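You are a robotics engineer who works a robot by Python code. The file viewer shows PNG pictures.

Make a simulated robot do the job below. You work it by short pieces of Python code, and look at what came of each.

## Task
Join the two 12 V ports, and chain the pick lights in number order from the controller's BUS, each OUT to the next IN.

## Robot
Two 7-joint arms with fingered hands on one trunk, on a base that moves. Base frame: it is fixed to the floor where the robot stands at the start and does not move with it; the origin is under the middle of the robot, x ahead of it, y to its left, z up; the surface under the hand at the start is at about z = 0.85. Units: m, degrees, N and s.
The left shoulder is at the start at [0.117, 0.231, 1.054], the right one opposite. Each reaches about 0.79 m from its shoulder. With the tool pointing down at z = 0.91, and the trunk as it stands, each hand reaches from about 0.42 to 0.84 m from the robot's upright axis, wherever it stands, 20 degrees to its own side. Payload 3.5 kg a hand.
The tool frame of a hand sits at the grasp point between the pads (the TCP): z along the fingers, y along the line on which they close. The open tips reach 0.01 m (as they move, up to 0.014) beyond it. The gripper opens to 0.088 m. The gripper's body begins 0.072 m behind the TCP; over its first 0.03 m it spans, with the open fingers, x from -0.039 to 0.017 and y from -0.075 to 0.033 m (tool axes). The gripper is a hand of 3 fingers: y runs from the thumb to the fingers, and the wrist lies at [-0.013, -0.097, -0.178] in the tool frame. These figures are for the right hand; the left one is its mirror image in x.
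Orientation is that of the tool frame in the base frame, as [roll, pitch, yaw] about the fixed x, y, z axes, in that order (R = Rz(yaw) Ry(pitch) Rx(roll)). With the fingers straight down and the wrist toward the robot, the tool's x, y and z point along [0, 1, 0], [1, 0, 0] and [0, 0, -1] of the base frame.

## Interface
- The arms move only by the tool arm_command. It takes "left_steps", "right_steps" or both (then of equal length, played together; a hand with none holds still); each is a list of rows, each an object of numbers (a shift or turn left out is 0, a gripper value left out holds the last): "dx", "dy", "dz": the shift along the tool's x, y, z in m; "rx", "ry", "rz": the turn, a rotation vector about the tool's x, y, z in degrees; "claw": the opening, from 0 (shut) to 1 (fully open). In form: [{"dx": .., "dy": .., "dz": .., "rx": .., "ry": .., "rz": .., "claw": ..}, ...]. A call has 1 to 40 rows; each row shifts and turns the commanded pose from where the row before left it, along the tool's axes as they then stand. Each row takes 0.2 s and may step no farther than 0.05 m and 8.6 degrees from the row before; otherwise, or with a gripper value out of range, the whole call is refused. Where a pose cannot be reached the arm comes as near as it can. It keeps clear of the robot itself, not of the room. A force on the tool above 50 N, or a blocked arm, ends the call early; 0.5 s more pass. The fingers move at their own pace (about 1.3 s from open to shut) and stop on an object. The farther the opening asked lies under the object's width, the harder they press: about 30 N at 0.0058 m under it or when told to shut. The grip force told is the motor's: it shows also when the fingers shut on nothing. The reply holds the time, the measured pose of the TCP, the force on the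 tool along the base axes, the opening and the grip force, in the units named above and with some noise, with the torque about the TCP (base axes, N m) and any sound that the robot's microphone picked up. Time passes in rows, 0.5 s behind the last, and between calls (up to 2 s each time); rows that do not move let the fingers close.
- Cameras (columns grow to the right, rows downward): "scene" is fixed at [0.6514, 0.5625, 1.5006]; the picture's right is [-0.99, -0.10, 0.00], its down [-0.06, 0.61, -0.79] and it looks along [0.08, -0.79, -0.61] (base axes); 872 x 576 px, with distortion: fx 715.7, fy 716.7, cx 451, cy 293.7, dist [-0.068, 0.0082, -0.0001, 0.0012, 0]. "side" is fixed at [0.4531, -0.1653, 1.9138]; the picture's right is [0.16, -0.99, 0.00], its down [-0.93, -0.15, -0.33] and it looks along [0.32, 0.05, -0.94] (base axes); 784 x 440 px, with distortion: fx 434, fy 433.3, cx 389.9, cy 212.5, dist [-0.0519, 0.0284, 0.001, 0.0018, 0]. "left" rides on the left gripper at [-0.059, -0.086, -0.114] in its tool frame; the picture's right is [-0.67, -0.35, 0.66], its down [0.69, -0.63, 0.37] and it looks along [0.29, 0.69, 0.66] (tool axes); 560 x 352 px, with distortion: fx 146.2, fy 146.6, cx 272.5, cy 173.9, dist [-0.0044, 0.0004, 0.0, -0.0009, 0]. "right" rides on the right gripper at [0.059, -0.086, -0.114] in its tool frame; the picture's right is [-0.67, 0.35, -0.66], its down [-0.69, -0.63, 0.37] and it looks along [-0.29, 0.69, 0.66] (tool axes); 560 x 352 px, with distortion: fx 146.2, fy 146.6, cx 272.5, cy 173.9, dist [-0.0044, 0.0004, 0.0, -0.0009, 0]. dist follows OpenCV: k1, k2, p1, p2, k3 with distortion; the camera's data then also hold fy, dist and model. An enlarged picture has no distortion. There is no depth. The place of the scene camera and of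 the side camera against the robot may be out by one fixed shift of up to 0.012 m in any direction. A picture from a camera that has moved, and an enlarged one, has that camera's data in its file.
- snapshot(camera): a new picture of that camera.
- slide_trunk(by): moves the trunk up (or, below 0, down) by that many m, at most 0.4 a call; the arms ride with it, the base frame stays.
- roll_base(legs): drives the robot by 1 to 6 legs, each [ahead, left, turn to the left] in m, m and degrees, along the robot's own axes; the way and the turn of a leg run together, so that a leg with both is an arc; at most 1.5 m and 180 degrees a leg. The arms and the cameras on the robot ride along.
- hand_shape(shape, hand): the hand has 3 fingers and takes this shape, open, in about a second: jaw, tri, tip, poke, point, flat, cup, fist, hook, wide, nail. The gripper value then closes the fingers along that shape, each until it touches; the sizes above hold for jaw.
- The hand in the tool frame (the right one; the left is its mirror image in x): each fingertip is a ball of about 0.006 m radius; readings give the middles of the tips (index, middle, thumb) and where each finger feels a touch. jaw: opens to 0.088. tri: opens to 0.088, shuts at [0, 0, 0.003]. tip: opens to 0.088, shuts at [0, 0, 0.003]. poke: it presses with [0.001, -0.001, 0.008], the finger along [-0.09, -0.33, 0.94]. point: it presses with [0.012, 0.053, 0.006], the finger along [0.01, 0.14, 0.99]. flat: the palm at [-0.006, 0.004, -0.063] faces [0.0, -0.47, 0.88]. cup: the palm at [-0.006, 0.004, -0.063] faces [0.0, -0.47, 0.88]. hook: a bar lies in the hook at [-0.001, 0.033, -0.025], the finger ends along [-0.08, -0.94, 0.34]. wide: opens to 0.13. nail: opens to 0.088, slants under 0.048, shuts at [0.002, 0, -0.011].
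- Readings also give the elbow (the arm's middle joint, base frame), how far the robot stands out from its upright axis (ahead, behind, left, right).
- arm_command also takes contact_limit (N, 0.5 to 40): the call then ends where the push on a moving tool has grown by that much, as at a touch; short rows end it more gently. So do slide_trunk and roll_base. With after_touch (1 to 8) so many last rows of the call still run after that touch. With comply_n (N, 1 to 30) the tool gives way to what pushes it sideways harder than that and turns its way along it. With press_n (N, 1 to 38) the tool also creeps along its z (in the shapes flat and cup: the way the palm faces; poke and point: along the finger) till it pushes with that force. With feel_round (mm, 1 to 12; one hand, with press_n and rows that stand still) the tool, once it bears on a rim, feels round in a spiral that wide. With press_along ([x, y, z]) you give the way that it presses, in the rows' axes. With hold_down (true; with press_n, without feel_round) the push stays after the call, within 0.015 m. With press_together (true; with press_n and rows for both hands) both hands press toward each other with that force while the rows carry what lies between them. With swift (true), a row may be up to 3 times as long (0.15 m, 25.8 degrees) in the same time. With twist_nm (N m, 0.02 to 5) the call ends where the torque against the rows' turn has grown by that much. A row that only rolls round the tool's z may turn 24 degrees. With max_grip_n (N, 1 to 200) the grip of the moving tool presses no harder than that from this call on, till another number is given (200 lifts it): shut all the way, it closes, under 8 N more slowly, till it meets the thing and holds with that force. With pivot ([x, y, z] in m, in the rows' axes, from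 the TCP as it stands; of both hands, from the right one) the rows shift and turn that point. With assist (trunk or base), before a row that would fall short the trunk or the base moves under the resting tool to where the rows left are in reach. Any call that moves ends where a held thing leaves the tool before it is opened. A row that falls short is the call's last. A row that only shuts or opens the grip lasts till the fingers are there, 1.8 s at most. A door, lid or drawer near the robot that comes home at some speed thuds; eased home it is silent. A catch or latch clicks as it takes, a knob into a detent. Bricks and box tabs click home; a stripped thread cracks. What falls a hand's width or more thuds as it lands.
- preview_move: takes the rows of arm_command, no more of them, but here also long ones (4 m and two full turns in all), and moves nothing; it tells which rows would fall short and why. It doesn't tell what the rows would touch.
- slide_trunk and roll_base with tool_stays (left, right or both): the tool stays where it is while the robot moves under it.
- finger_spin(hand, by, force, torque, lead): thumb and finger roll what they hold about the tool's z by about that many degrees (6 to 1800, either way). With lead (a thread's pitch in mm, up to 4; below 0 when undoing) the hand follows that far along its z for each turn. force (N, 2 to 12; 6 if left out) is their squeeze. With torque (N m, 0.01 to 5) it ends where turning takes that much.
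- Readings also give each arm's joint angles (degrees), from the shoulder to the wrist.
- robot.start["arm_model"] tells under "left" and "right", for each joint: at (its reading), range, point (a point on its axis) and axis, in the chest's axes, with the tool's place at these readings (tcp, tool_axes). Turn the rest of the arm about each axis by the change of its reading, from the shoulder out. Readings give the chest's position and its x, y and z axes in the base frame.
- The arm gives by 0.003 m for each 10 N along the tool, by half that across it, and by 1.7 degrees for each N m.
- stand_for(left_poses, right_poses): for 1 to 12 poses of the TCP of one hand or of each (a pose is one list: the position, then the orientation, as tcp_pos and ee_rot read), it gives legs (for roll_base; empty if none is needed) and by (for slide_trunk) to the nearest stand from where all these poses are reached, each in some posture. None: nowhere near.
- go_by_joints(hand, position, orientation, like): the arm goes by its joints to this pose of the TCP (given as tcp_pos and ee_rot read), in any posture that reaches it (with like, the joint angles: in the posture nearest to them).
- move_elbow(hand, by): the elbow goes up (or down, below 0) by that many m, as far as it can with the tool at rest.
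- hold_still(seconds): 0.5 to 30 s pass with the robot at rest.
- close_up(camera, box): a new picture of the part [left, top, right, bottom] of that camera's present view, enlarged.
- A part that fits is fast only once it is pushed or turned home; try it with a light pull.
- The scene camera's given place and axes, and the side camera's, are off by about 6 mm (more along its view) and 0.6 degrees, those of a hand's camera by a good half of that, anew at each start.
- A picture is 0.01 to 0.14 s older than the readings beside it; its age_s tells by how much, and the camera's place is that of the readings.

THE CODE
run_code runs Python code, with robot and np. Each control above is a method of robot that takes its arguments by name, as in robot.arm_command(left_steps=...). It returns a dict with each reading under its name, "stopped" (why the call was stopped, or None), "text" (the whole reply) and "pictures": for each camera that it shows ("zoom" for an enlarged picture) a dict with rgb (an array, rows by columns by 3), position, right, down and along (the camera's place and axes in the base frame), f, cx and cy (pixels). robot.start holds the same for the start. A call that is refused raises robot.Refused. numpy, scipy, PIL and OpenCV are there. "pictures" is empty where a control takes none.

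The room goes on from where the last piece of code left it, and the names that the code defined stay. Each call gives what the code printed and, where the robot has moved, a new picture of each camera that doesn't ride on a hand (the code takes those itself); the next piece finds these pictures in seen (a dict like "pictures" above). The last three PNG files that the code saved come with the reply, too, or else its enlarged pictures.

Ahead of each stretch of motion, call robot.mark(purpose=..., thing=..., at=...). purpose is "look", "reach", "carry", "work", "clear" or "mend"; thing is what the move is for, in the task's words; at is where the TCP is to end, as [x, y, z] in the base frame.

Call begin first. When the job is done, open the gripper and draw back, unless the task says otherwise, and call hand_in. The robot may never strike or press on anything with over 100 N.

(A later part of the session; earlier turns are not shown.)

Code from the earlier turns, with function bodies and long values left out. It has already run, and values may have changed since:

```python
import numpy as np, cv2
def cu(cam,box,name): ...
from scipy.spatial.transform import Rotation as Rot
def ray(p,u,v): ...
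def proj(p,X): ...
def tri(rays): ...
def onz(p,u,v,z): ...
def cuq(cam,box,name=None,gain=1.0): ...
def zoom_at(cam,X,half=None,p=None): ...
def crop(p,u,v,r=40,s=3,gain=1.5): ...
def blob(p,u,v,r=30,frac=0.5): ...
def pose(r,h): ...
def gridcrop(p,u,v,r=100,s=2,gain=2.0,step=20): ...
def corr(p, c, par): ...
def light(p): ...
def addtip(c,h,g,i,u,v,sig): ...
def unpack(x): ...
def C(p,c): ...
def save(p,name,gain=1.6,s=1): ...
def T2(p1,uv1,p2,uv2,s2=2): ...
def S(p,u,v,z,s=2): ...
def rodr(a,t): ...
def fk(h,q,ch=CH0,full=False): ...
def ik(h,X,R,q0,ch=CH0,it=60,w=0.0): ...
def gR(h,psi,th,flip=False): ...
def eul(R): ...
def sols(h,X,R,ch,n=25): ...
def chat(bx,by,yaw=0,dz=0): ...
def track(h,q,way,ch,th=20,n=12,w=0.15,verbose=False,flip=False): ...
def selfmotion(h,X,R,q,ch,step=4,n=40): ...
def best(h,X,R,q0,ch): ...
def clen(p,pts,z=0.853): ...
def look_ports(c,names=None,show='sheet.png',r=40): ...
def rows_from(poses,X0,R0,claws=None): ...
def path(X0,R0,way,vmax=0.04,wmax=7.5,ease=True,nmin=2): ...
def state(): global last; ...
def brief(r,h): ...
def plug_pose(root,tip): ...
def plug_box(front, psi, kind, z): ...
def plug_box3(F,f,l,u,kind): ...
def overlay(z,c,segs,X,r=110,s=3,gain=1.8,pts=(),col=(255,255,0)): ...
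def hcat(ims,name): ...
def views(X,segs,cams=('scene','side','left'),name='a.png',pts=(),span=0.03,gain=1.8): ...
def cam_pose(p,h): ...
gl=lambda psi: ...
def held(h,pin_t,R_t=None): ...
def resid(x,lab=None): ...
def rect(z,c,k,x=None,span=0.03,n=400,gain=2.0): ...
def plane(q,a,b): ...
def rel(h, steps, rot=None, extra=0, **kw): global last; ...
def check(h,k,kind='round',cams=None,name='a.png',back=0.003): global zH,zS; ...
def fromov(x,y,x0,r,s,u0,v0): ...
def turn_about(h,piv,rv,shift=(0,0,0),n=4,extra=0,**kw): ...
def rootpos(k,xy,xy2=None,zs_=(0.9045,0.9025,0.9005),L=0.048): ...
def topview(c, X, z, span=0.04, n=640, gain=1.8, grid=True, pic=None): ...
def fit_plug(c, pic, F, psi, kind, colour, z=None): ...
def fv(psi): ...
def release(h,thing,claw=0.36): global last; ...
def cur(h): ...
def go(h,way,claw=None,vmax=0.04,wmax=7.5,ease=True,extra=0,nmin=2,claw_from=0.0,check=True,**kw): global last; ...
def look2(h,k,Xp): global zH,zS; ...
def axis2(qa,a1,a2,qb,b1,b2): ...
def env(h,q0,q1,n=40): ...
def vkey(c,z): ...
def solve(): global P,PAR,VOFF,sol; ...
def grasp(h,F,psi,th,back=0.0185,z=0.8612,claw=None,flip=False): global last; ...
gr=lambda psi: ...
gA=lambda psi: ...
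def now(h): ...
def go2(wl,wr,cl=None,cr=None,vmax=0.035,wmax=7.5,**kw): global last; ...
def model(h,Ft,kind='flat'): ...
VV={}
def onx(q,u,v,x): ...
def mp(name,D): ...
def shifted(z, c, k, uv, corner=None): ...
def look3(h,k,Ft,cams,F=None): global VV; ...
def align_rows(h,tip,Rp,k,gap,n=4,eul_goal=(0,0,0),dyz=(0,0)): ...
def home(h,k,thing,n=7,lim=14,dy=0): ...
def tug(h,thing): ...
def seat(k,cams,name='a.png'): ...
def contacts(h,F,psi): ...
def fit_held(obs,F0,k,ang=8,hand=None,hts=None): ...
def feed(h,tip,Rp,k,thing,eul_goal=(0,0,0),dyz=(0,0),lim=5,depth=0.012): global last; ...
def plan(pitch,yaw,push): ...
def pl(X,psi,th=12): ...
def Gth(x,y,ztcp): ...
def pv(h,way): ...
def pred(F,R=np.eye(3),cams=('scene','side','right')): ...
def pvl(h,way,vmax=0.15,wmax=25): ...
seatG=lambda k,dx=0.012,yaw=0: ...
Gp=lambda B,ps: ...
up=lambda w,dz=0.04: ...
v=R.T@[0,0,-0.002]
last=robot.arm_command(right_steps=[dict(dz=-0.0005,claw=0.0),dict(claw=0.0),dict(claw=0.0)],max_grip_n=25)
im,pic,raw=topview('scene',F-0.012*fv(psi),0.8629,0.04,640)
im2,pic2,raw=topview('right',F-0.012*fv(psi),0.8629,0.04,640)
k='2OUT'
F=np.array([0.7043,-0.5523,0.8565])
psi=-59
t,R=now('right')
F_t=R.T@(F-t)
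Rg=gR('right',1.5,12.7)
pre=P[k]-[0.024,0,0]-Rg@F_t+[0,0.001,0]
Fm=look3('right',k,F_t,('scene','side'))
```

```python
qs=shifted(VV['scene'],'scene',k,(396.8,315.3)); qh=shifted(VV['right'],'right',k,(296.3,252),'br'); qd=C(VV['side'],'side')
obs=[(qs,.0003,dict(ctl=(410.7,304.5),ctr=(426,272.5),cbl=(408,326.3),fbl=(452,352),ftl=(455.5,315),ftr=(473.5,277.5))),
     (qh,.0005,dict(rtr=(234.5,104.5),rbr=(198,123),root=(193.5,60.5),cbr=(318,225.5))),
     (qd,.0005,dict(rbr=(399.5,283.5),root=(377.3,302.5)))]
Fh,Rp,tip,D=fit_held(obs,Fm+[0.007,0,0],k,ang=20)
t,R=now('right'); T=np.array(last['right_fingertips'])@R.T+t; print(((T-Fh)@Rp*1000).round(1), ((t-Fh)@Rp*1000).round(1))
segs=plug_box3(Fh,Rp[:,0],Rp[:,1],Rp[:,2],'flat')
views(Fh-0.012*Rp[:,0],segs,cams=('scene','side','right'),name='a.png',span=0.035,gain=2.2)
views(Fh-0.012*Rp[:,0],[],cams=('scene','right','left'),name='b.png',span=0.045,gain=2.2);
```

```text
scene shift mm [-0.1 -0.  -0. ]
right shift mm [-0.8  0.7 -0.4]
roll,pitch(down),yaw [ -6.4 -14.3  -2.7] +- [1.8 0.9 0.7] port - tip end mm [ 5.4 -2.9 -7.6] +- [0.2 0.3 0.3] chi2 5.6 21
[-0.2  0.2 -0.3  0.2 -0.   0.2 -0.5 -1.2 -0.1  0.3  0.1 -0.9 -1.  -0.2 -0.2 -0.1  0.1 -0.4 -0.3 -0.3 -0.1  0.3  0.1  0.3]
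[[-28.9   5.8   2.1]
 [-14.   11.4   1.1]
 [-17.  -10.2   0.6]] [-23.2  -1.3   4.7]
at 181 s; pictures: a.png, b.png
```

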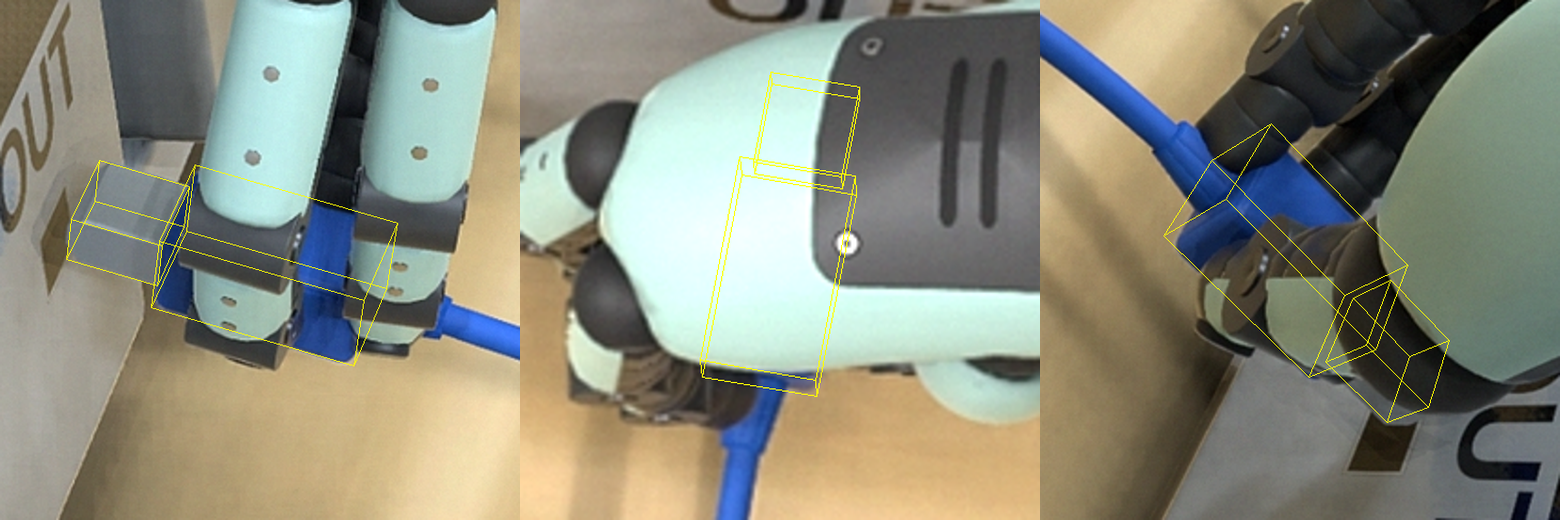

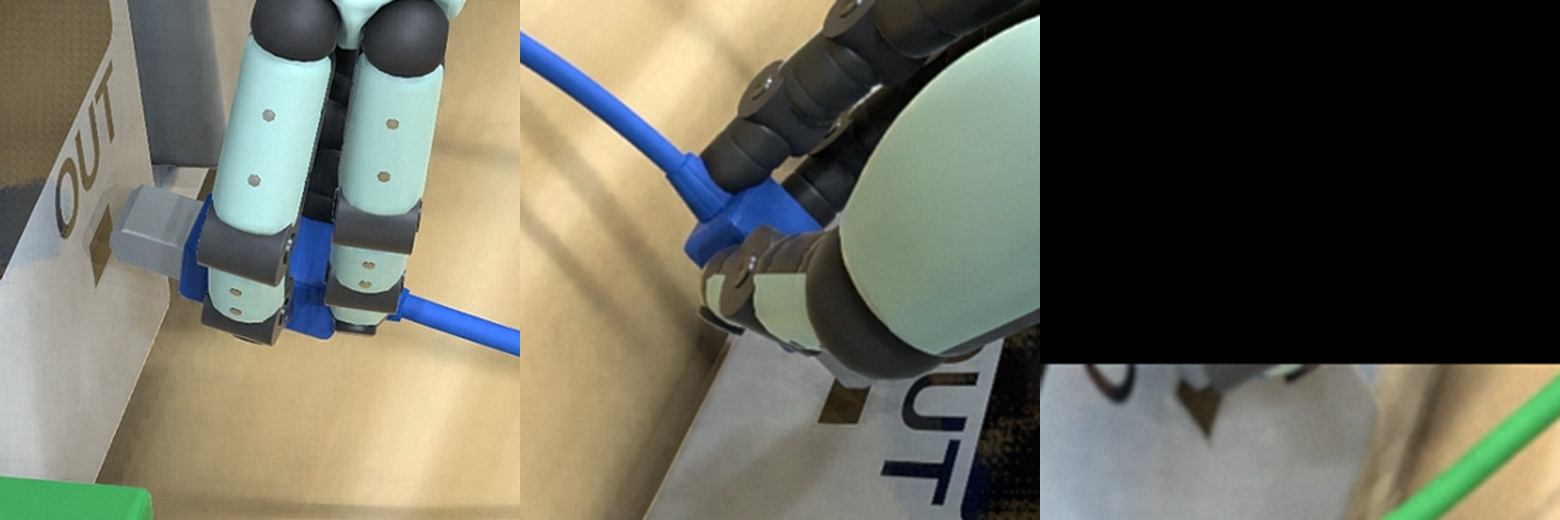

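```python
t0,R0=now('right'); Rt=R0.T@Rp; F_t2=R0.T@(Fh-t0)
rows=align_rows('right',tip,Rp,k,0.003,eul_goal=(-1.5,-6,0),dyz=(0,0.0003))
R=R0.copy(); X=t0.copy()
for r_ in rows:
    X=X+R@[r_['dx'],r_['dy'],r_['dz']]; R=R@Rot.from_rotvec(np.radians([r_['rx'],r_['ry'],r_['rz']])).as_matrix()
v=R.T@[0.003,0,0]; print(X,eul(R))
pvt=robot.preview_move(right_steps=rows+[dict(dx=float(v[0]),dy=float(v[1]),dz=float(v[2]))]*8)['text']; print(pvt)
if pvt.startswith('every'):
    robot.mark(purpose="mend",thing="level the blue plug before light 2 OUT",at=[float(v) for v in X])
    last=robot.arm_command(right_steps=rows); brief(last,'right')
    t,R=now('right')
    Fm=look3('right',k,F_t2,('scene','side'),F=t+R@F_t2)
    pred(Fm,R@Rt)
    hcat([gridcrop(VV['scene'],450,330,57,7,2.4,10),gridcrop(VV['side'],383,295,33,12,2.2,10)],'a.png')
    hcat([gridcrop(VV['right'],215,75,57,7,2.4,10),gridcrop(VV['right'],295,210,50,8,2.4,10)],'b.png')
```

```text
[ 0.9094 -0.2486  0.904 ] [ 175.0399    4.7972 -175.8633]
every row is in reach
right fingertips at the last pose, as now bent (base frame): [[0.927, -0.242, 0.902], [0.942, -0.236, 0.901], [0.939, -0.258, 0.902]]
t 183.2 right tcp [ 0.9087 -0.2488  0.9035] rot [175.1, 4.9, -175.6] F [0.3, -0.7, -0.6] T [0.02, 0.01, -0.02] open 0.004 grip 17.4
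  tips [[0.0069, 0.0059, 0.0034], [-0.0106, 0.0104, 0.0047], [-0.0041, -0.0105, 0.0021]] q [105.4, 42.0, -45.7, 55.2, 137.6, -100.9, -25.0] elbow [0.6763, -0.4931, 0.9793] stopped None
  >> right_touch: [[0.0047, 0.0054, 0.0037], [-0.0097, 0.0092, 0.0051], [-0.0047, -0.0073, 0.0032]]
  >> right joints allow a turn about the tool's z of: [180.0, -20.0]
scene px/mm 4.14 port [[433.1672 321.4443]]
side px/mm 2.33 port [[396.0061 207.6402]]
right [[308.0565 192.2768]]
scene {'ctl': (442.0, 325.2), 'ctr': (454.1, 296.1), 'cbl': (442.9, 349.5), 'cbr': (454.9, 320.4), 'ftl': (486.9, 328.3), 'ftr': (501.5, 292.0), 'fbl': (488.0, 366.4), 'fbr': (502.5, 330.0), 'rtl': (596.3, 343.3), 'rtr': (609.6, 306.9), 'rbl': (596.6, 381.3), 'rbr': (609.9, 344.7), 'root': (646.2, 350.0)}
side {'ctl': (382.7, 211.1), 'ctr': (409.9, 214.7), 'cbl': (381.0, 216.8), 'cbr': (408.0, 220.4), 'ftl': (376.6, 234.1), 'ftr': (410.6, 238.7), 'fbl': (374.0, 242.8), 'fbr': (407.6, 247.3), 'rtl': (368.8, 293.2), 'rtr': (403.0, 297.8), 'rbl': (366.3, 301.3), 'rbr': (400.1, 305.9), 'root': (381.5, 323.2)}
right {'ctl': (315.6, 159.9), 'ctr': (303.2, 197.3), 'cbl': (293.5, 169.1), 'cbr': (280.1, 206.0), 'ftl': (293.0, 121.3), 'ftr': (275.3, 166.4), 'fbl': (259.2, 137.2), 'fbr': (239.8, 181.6), 'rtl': (218.0, 43.4), 'rtr': (193.7, 84.2), 'rbl': (186.1, 63.1), 'rbr': (160.5, 103.5), 'root': (157.4, 40.4)}
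at 183 s; pictures: scene, side, a.png, b.png
```

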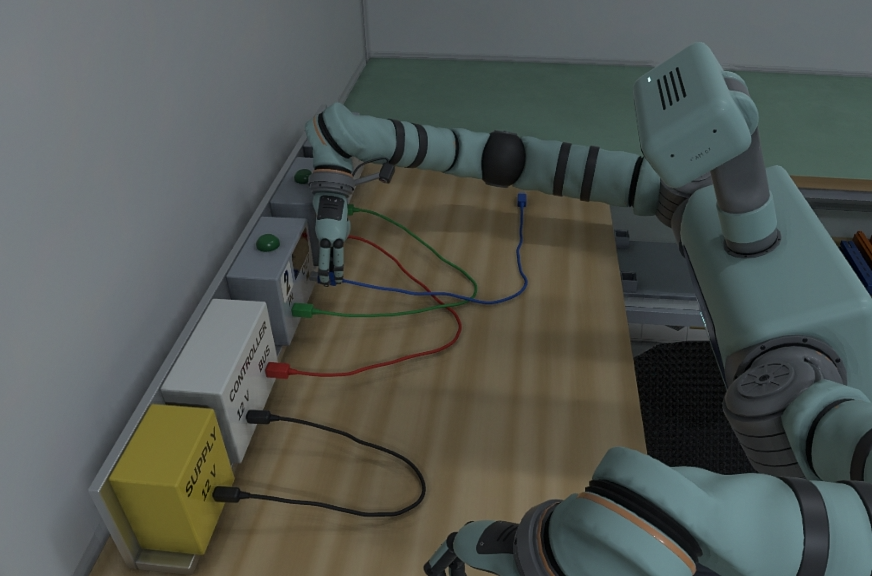

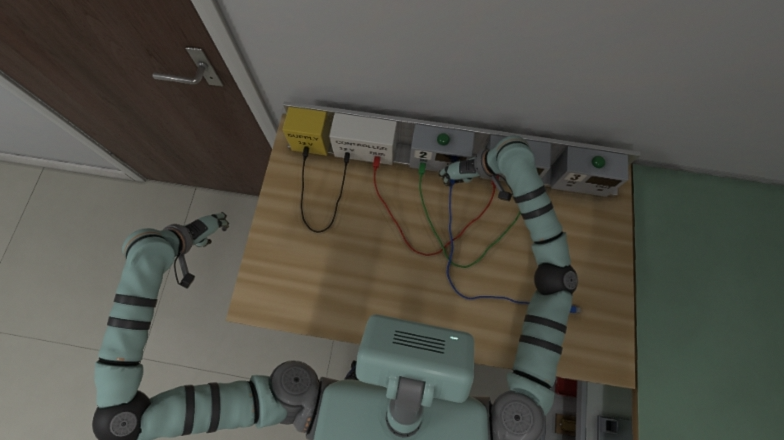

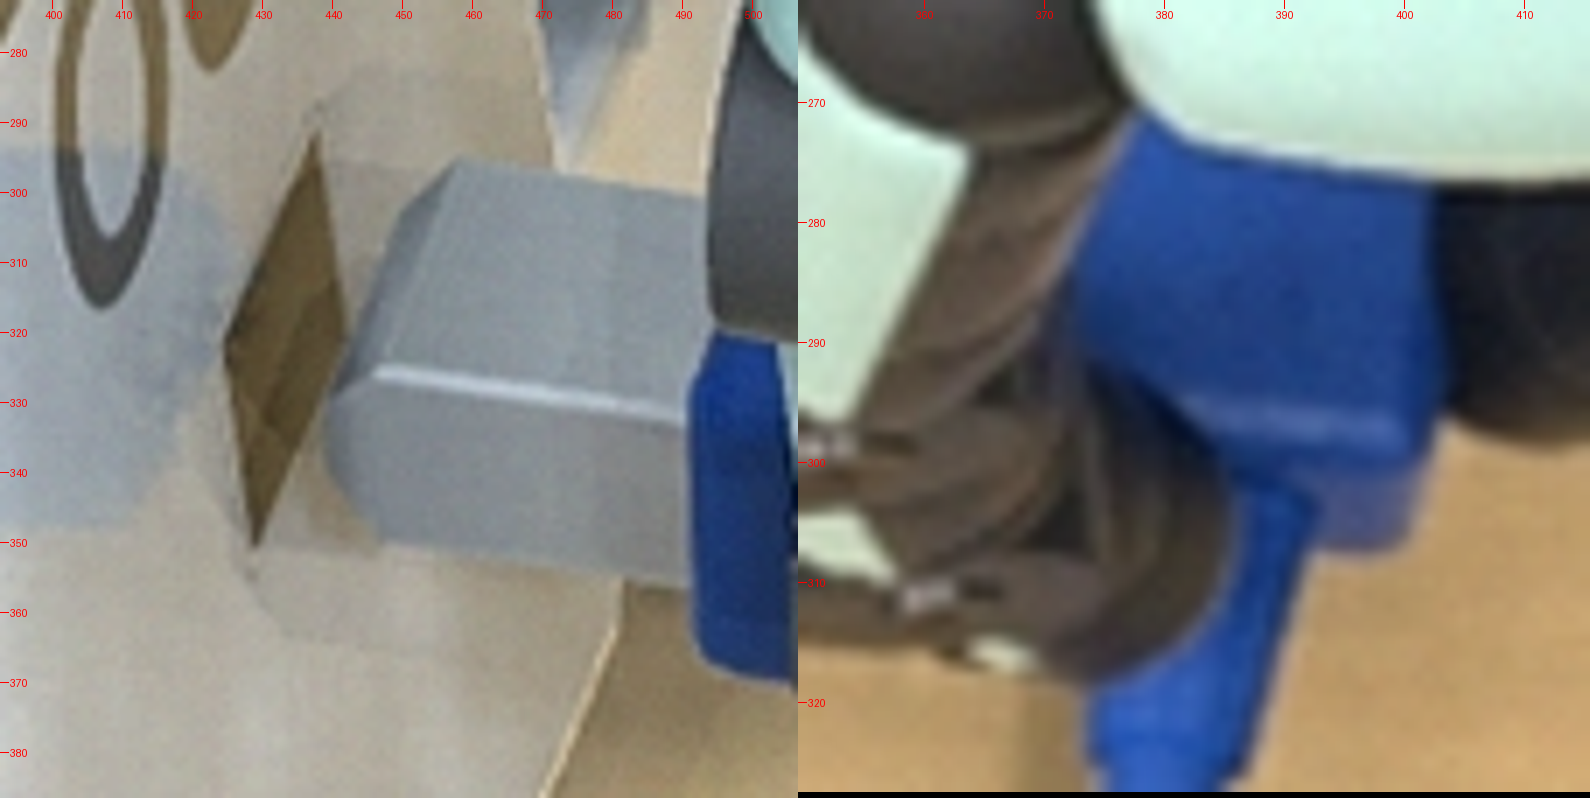

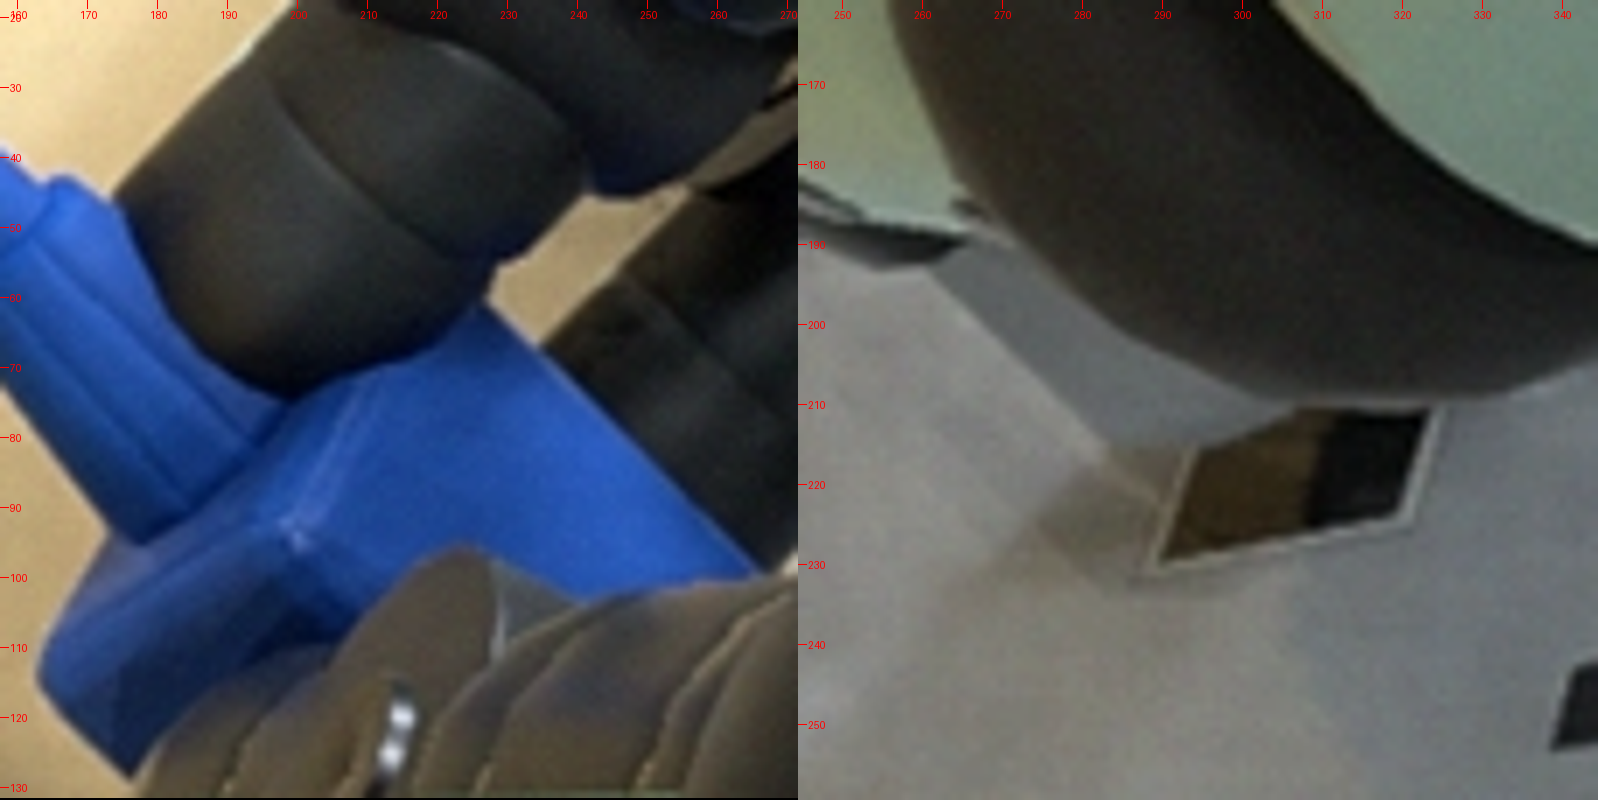

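```python
qs=shifted(VV['scene'],'scene',k,(433.2,321.3)); qh=shifted(VV['right'],'right',k,(289.3,229.5),'br'); qd=C(VV['side'],'side')
obs=[(qs,.0003,dict(ctl=(446,325.5),ctr=(458,295),cbl=(446.7,349.5),fbl=(492,367.5),ftl=(491.5,329))),
     (qh,.0005,dict(rtr=(199,94),rbr=(162.5,113.5),cbr=(283,215.5))),
     (qd,.0005,dict(rtr=(402,299),rbr=(399.5,307),root=(380.3,325.5)))]
Fh,Rp,tip,D=fit_held(obs,Fm,k,ang=20)
```

```text
scene shift mm [ 0.  0. -0.]
right shift mm [-2.2  1.9 -0.2]
roll,pitch(down),yaw [-3.4 -6.3  0.2] +- [1.7 0.9 0.7] port - tip end mm [ 3.4  0.  -0.2] +- [0.2 0.3 0.3] chi2 2.5 19
[-0.2  0.1 -0.2  0.2  0.1 -0.1 -0.1 -0.6 -0.5  0.1 -0.8 -0.5 -0.1 -0.3 -0.1 -0.2 -0.   0.2  0.3  0.3  0.3 -0.2]
at 183 s; pictures: none, as the robot has not moved
```

```python
t0,_=now('right')
robot.mark(purpose="work",thing="blue cable's first plug into light 2 OUT",at=[float(v) for v in t0+[0.016,0,0]])
rel('right',[[0.002,0,0.0001]]+[[0.002,0,0.00008]]*7,[[1.2,0,0]]+[[0,0,0]]*7,contact_limit=5)
print(now('right')[0]-t0)
seat(k,('scene','side','right'))
```

```text
t 184.8 right tcp [ 0.9144 -0.2482  0.9032] rot [173.8, 4.7, -175.8] F [1.1, -0.2, 0.1] T [0.05, -0.02, -0.01] open 0.0036 grip 24.3
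  tips [[0.0061, 0.0053, 0.0029], [-0.0073, 0.012, 0.0055], [-0.0041, -0.0105, 0.0021]] q [105.6, 40.8, -45.0, 51.9, 138.2, -101.5, -26.8] elbow [0.6785, -0.4889, 0.9796] stopped stopped in row 5 (right hand): the force on the tool changed by as much as was asked; the commanded pose now lies on the row's line, as far along as the tool got
  >> right_touch: [[0.0039, 0.0053, 0.0053], [-0.0069, 0.0082, 0.0051], [-0.0048, -0.0071, 0.0032]]
  >> right joints allow a turn about the tool's z of: [180.0, -20.0]
  >> stopped in row 5 (right hand): the force on the tool changed by as much as was asked; the commanded pose now lies on the row's line, as far along as the tool got
[ 0.0055  0.0007 -0.0006]
at 185 s; pictures: scene, side, a.png
```

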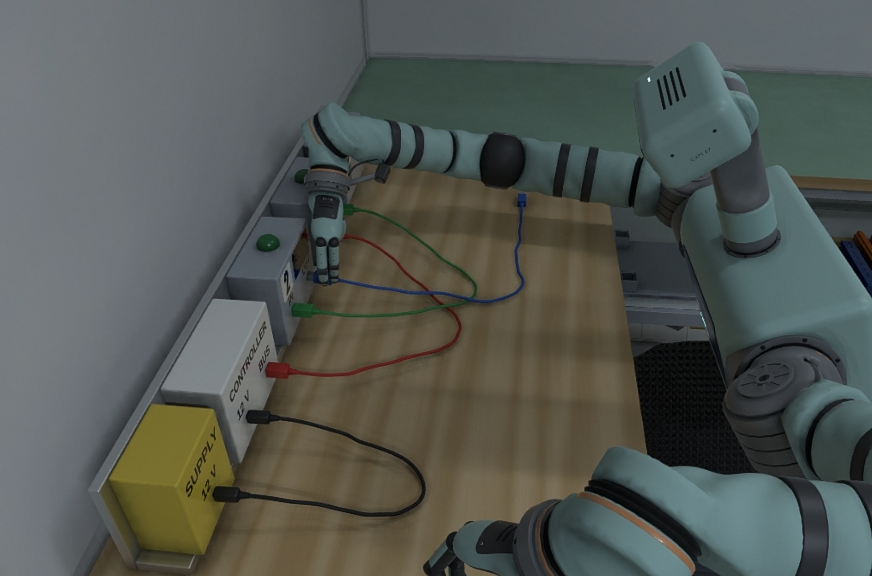

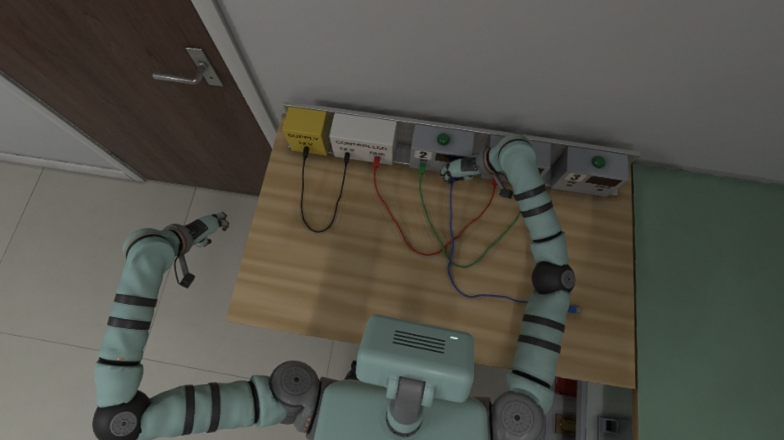

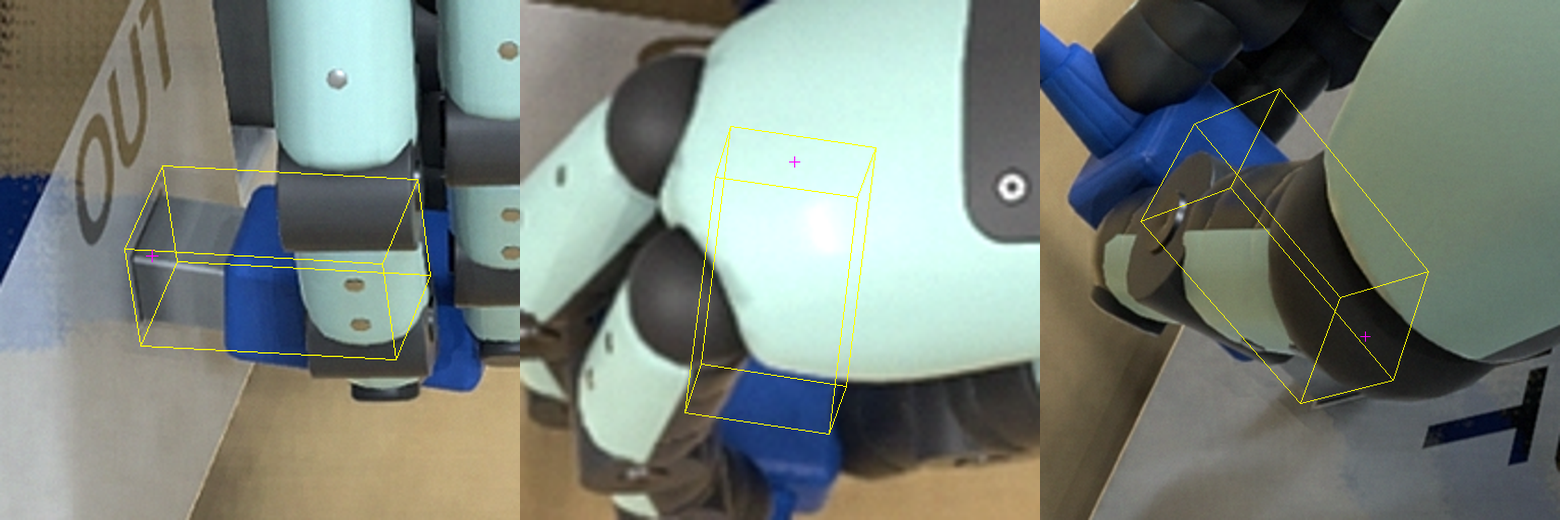

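```python
t,R=now('right')
Fm=look3('right',k,F_t2,('scene','side'),F=P[k]-[0.0095,0,0])
pred(Fm)
hcat([gridcrop(VV['scene'],475,330,57,7,2.4,10),gridcrop(VV['side'],383,295,40,10,2.2,10)],'a.png')
hcat([gridcrop(VV['right'],190,80,57,7,2.4,10),gridcrop(VV['right'],270,190,50,8,2.4,10)],'b.png')
gridcrop(VV['scene'],540,310,130,3,2.4,20).save('c.png')
```

```text
scene px/mm 4.12 port [[454.2961 327.1116]]
side px/mm 2.33 port [[396.0061 219.5402]]
right [[289.1156 179.1181]]
scene {'ctl': (439.7, 328.2), 'ctr': (452.2, 300.4), 'cbl': (443.7, 353.2), 'cbr': (456.1, 325.3), 'ftl': (483.0, 327.0), 'ftr': (498.0, 292.4), 'fbl': (489.0, 366.2), 'fbr': (503.9, 331.4), 'rtl': (590.8, 332.8), 'rtr': (604.7, 298.1), 'rbl': (596.1, 372.1), 'rbr': (609.8, 337.1), 'root': (643.0, 337.3)}
side {'ctl': (384.1, 210.5), 'ctr': (411.2, 214.5), 'cbl': (381.7, 217.9), 'cbr': (408.6, 221.9), 'ftl': (378.5, 231.9), 'ftr': (412.3, 236.9), 'fbl': (374.8, 243.3), 'fbr': (408.3, 248.2), 'rtl': (371.3, 288.5), 'rtr': (405.4, 293.6), 'rbl': (367.6, 299.4), 'rbr': (401.4, 304.5), 'root': (383.6, 319.2)}
right {'ctl': (311.5, 161.9), 'ctr': (299.1, 199.7), 'cbl': (287.3, 168.9), 'cbr': (273.8, 206.2), 'ftl': (292.9, 122.1), 'ftr': (275.5, 167.9), 'fbl': (255.6, 134.8), 'fbr': (236.1, 179.6), 'rtl': (225.5, 39.1), 'rtr': (201.8, 80.5), 'rbl': (189.2, 55.7), 'rbr': (163.7, 96.6), 'root': (165.5, 32.1)}
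at 185 s; pictures: a.png, b.png, c.png
```

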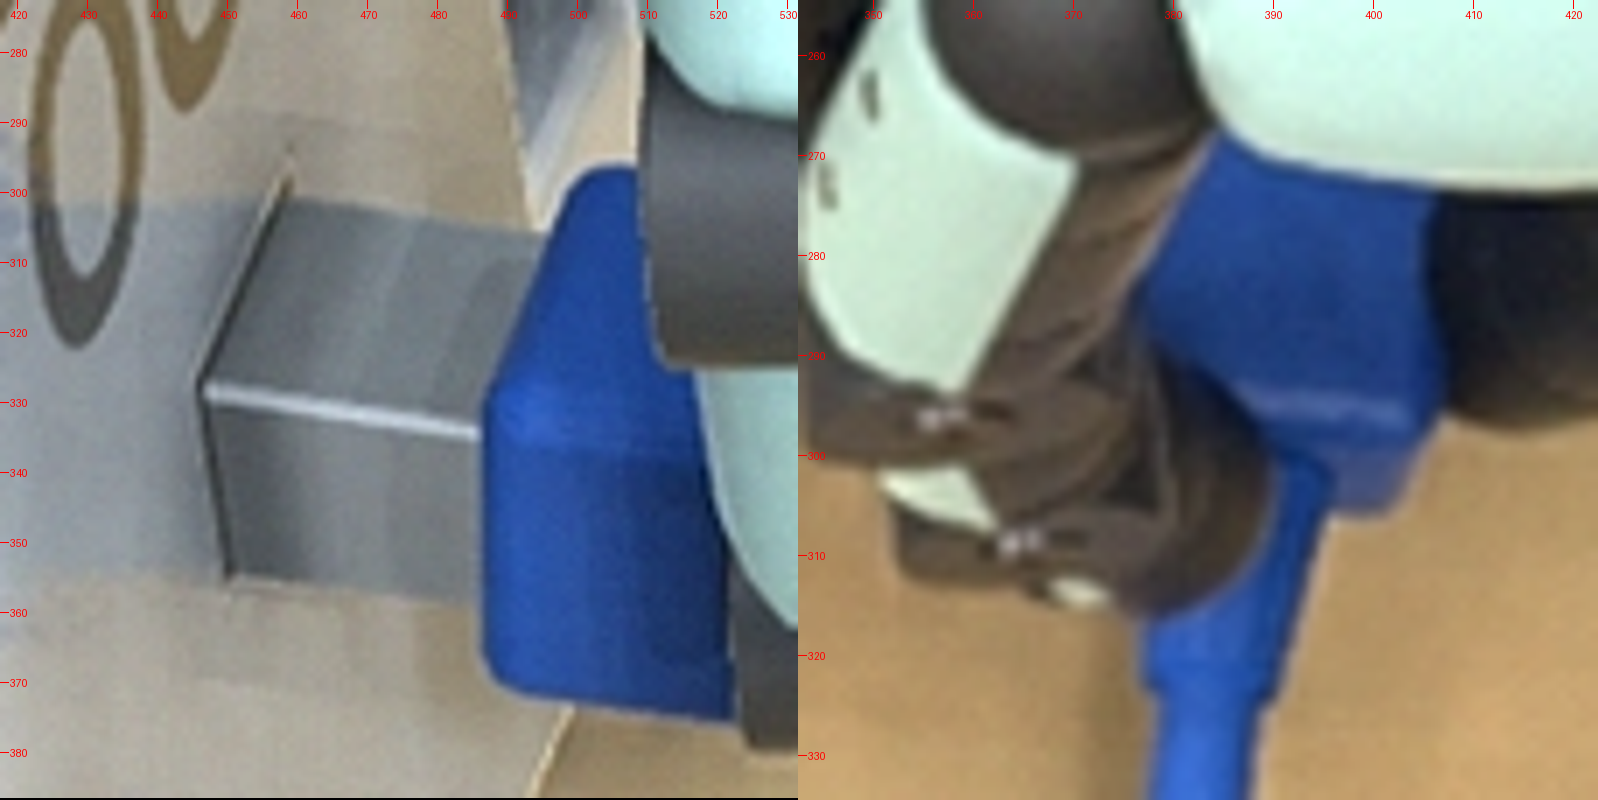

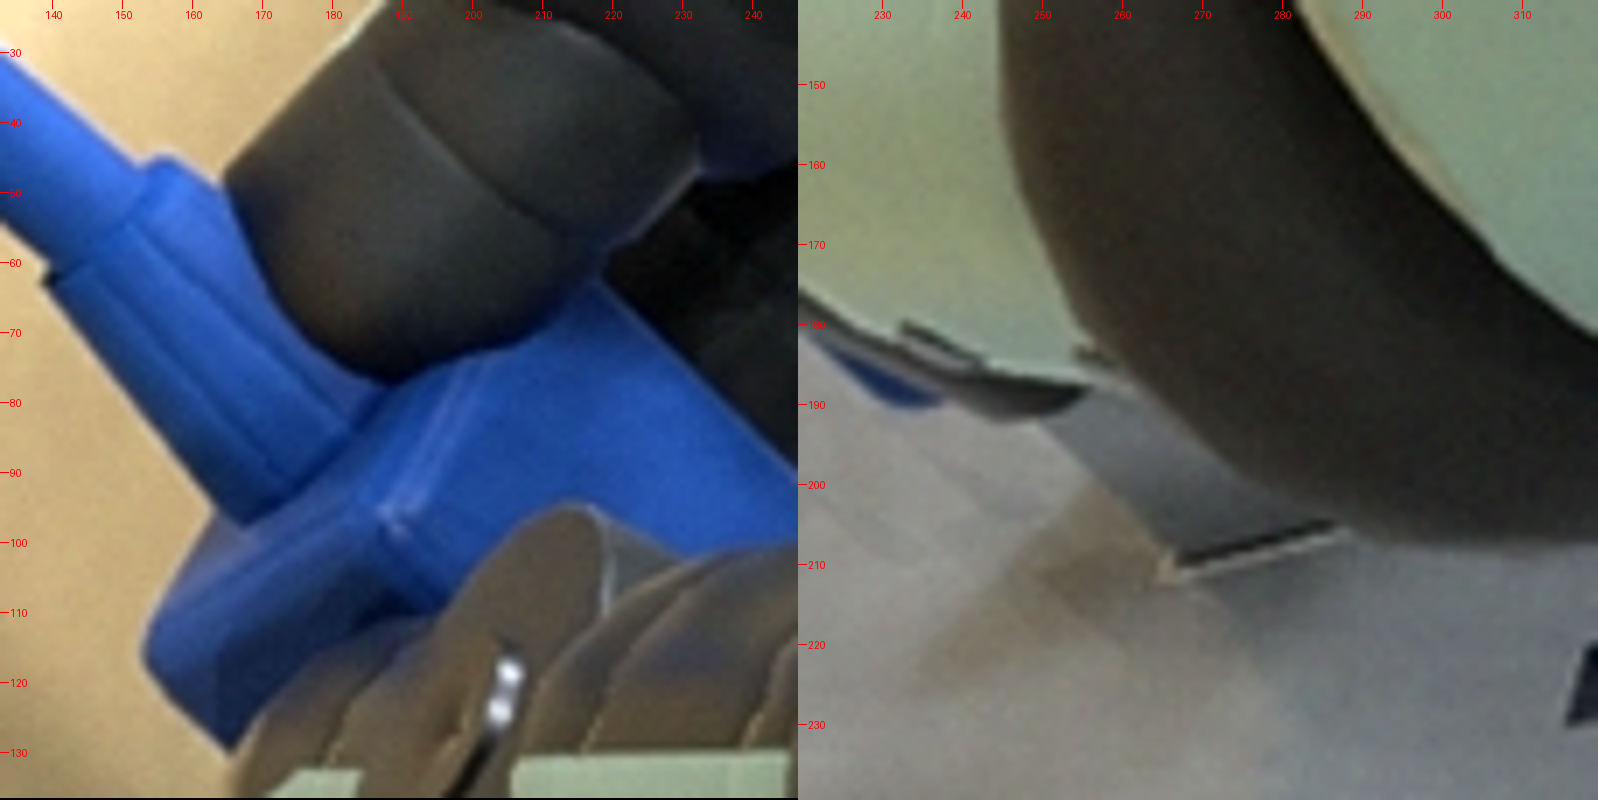

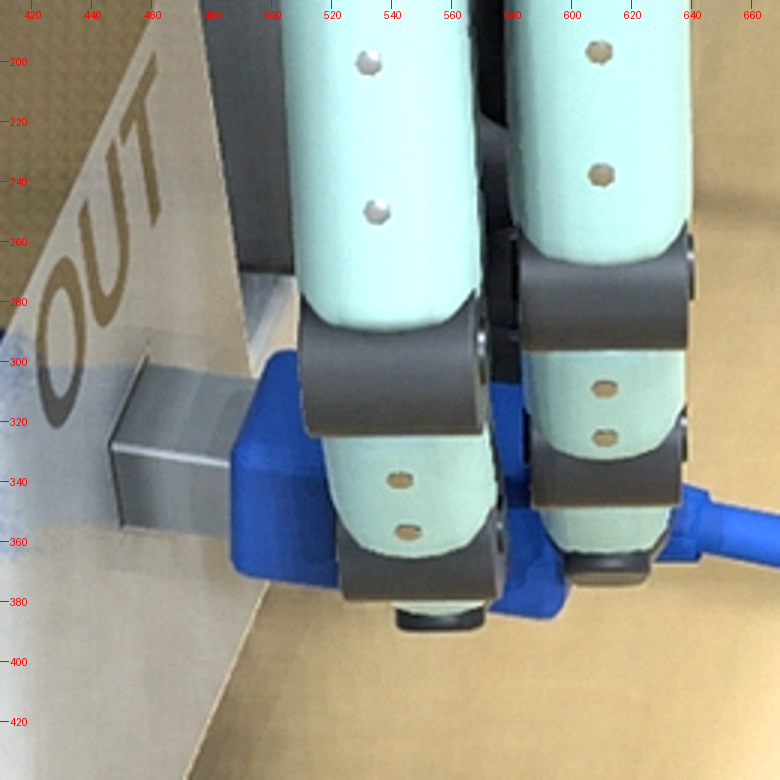

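```python
t0,_=now('right')
rel('right',[[0.001,0.0002,0.0008],[0.002,0.0002,0.0006]]+[[0.002,0,0]]*3,[[0,0.8,0],[0,0.6,0]]+[[0,0,0]]*3,contact_limit=8)
print(now('right')[0]-t0)
seat(k,('scene','side','right'))
```

```text
t 185.8 right tcp [ 0.9129 -0.2489  0.9048] rot [173.9, 3.9, -175.7] F [-6.0, -1.7, -0.7] T [0.01, 0.08, -0.04] open 0.0025 grip 25.1
  tips [[0.0062, 0.0047, 0.0019], [-0.0063, 0.0109, 0.0059], [-0.0065, -0.0109, 0.0027]] q [106.1, 40.5, -45.1, 51.1, 138.9, -102.2, -26.2] elbow [0.6785, -0.4883, 0.9826] stopped stopped in row 2 (right hand): the force on the tool changed by as much as was asked; the commanded pose now lies on the row's line, as far along as the tool got
  >> right_touch: [[0.0035, 0.0034, 0.0055], [-0.0068, 0.0081, 0.0047], [-0.0069, -0.0089, 0.0018]]
  >> right joints allow a turn about the tool's z of: [180.0, -10.0]
  >> stopped in row 2 (right hand): the force on the tool changed by as much as was asked; the commanded pose now lies on the row's line, as far along as the tool got
[-0.0016  0.0007  0.0025]
at 186 s; pictures: scene, side, a.png
```

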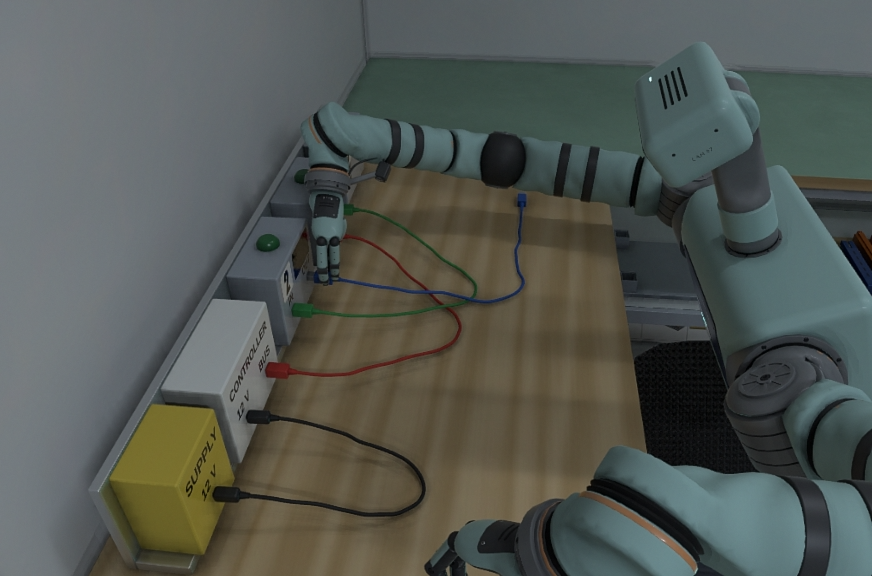

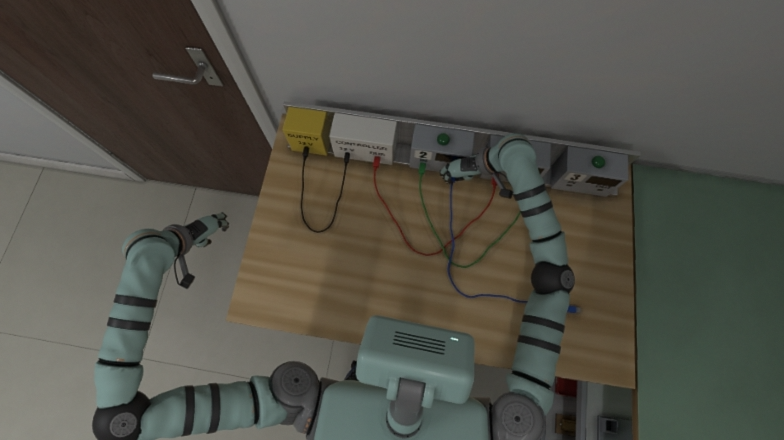

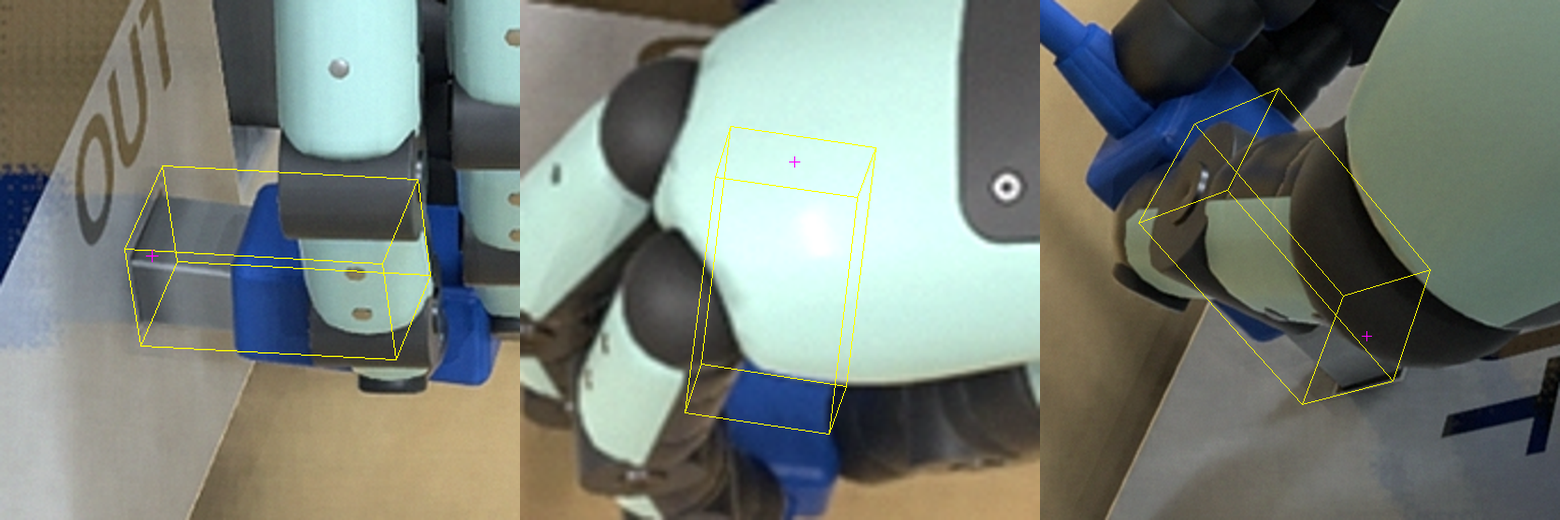

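```python
Fm=look3('right',k,F_t2,('scene','side'),F=P[k]-[0.0095,0,0])
hcat([gridcrop(VV['scene'],475,330,57,7,2.4,10),gridcrop(VV['side'],383,295,40,10,2.2,10)],'a.png')
hcat([gridcrop(VV['right'],190,80,57,7,2.4,10),gridcrop(VV['right'],270,190,50,8,2.4,10)],'b.png')
t,R=now('right')
views(t+[0.01,-0.04,0.07],[],cams=('scene','side','right'),name='c.png',span=0.1,gain=2.0);
for i in range(3):
    s=robot.snapshot(camera='right'); print({kk:s[kk] for kk in s if 'force' in kk})
```

```text
scene px/mm 4.12 port [[454.2961 327.1116]]
side px/mm 2.33 port [[396.0061 219.5402]]
right [[290.5255 179.4091]]
{}
{}
{}
at 186 s; pictures: a.png, b.png, c.png
```

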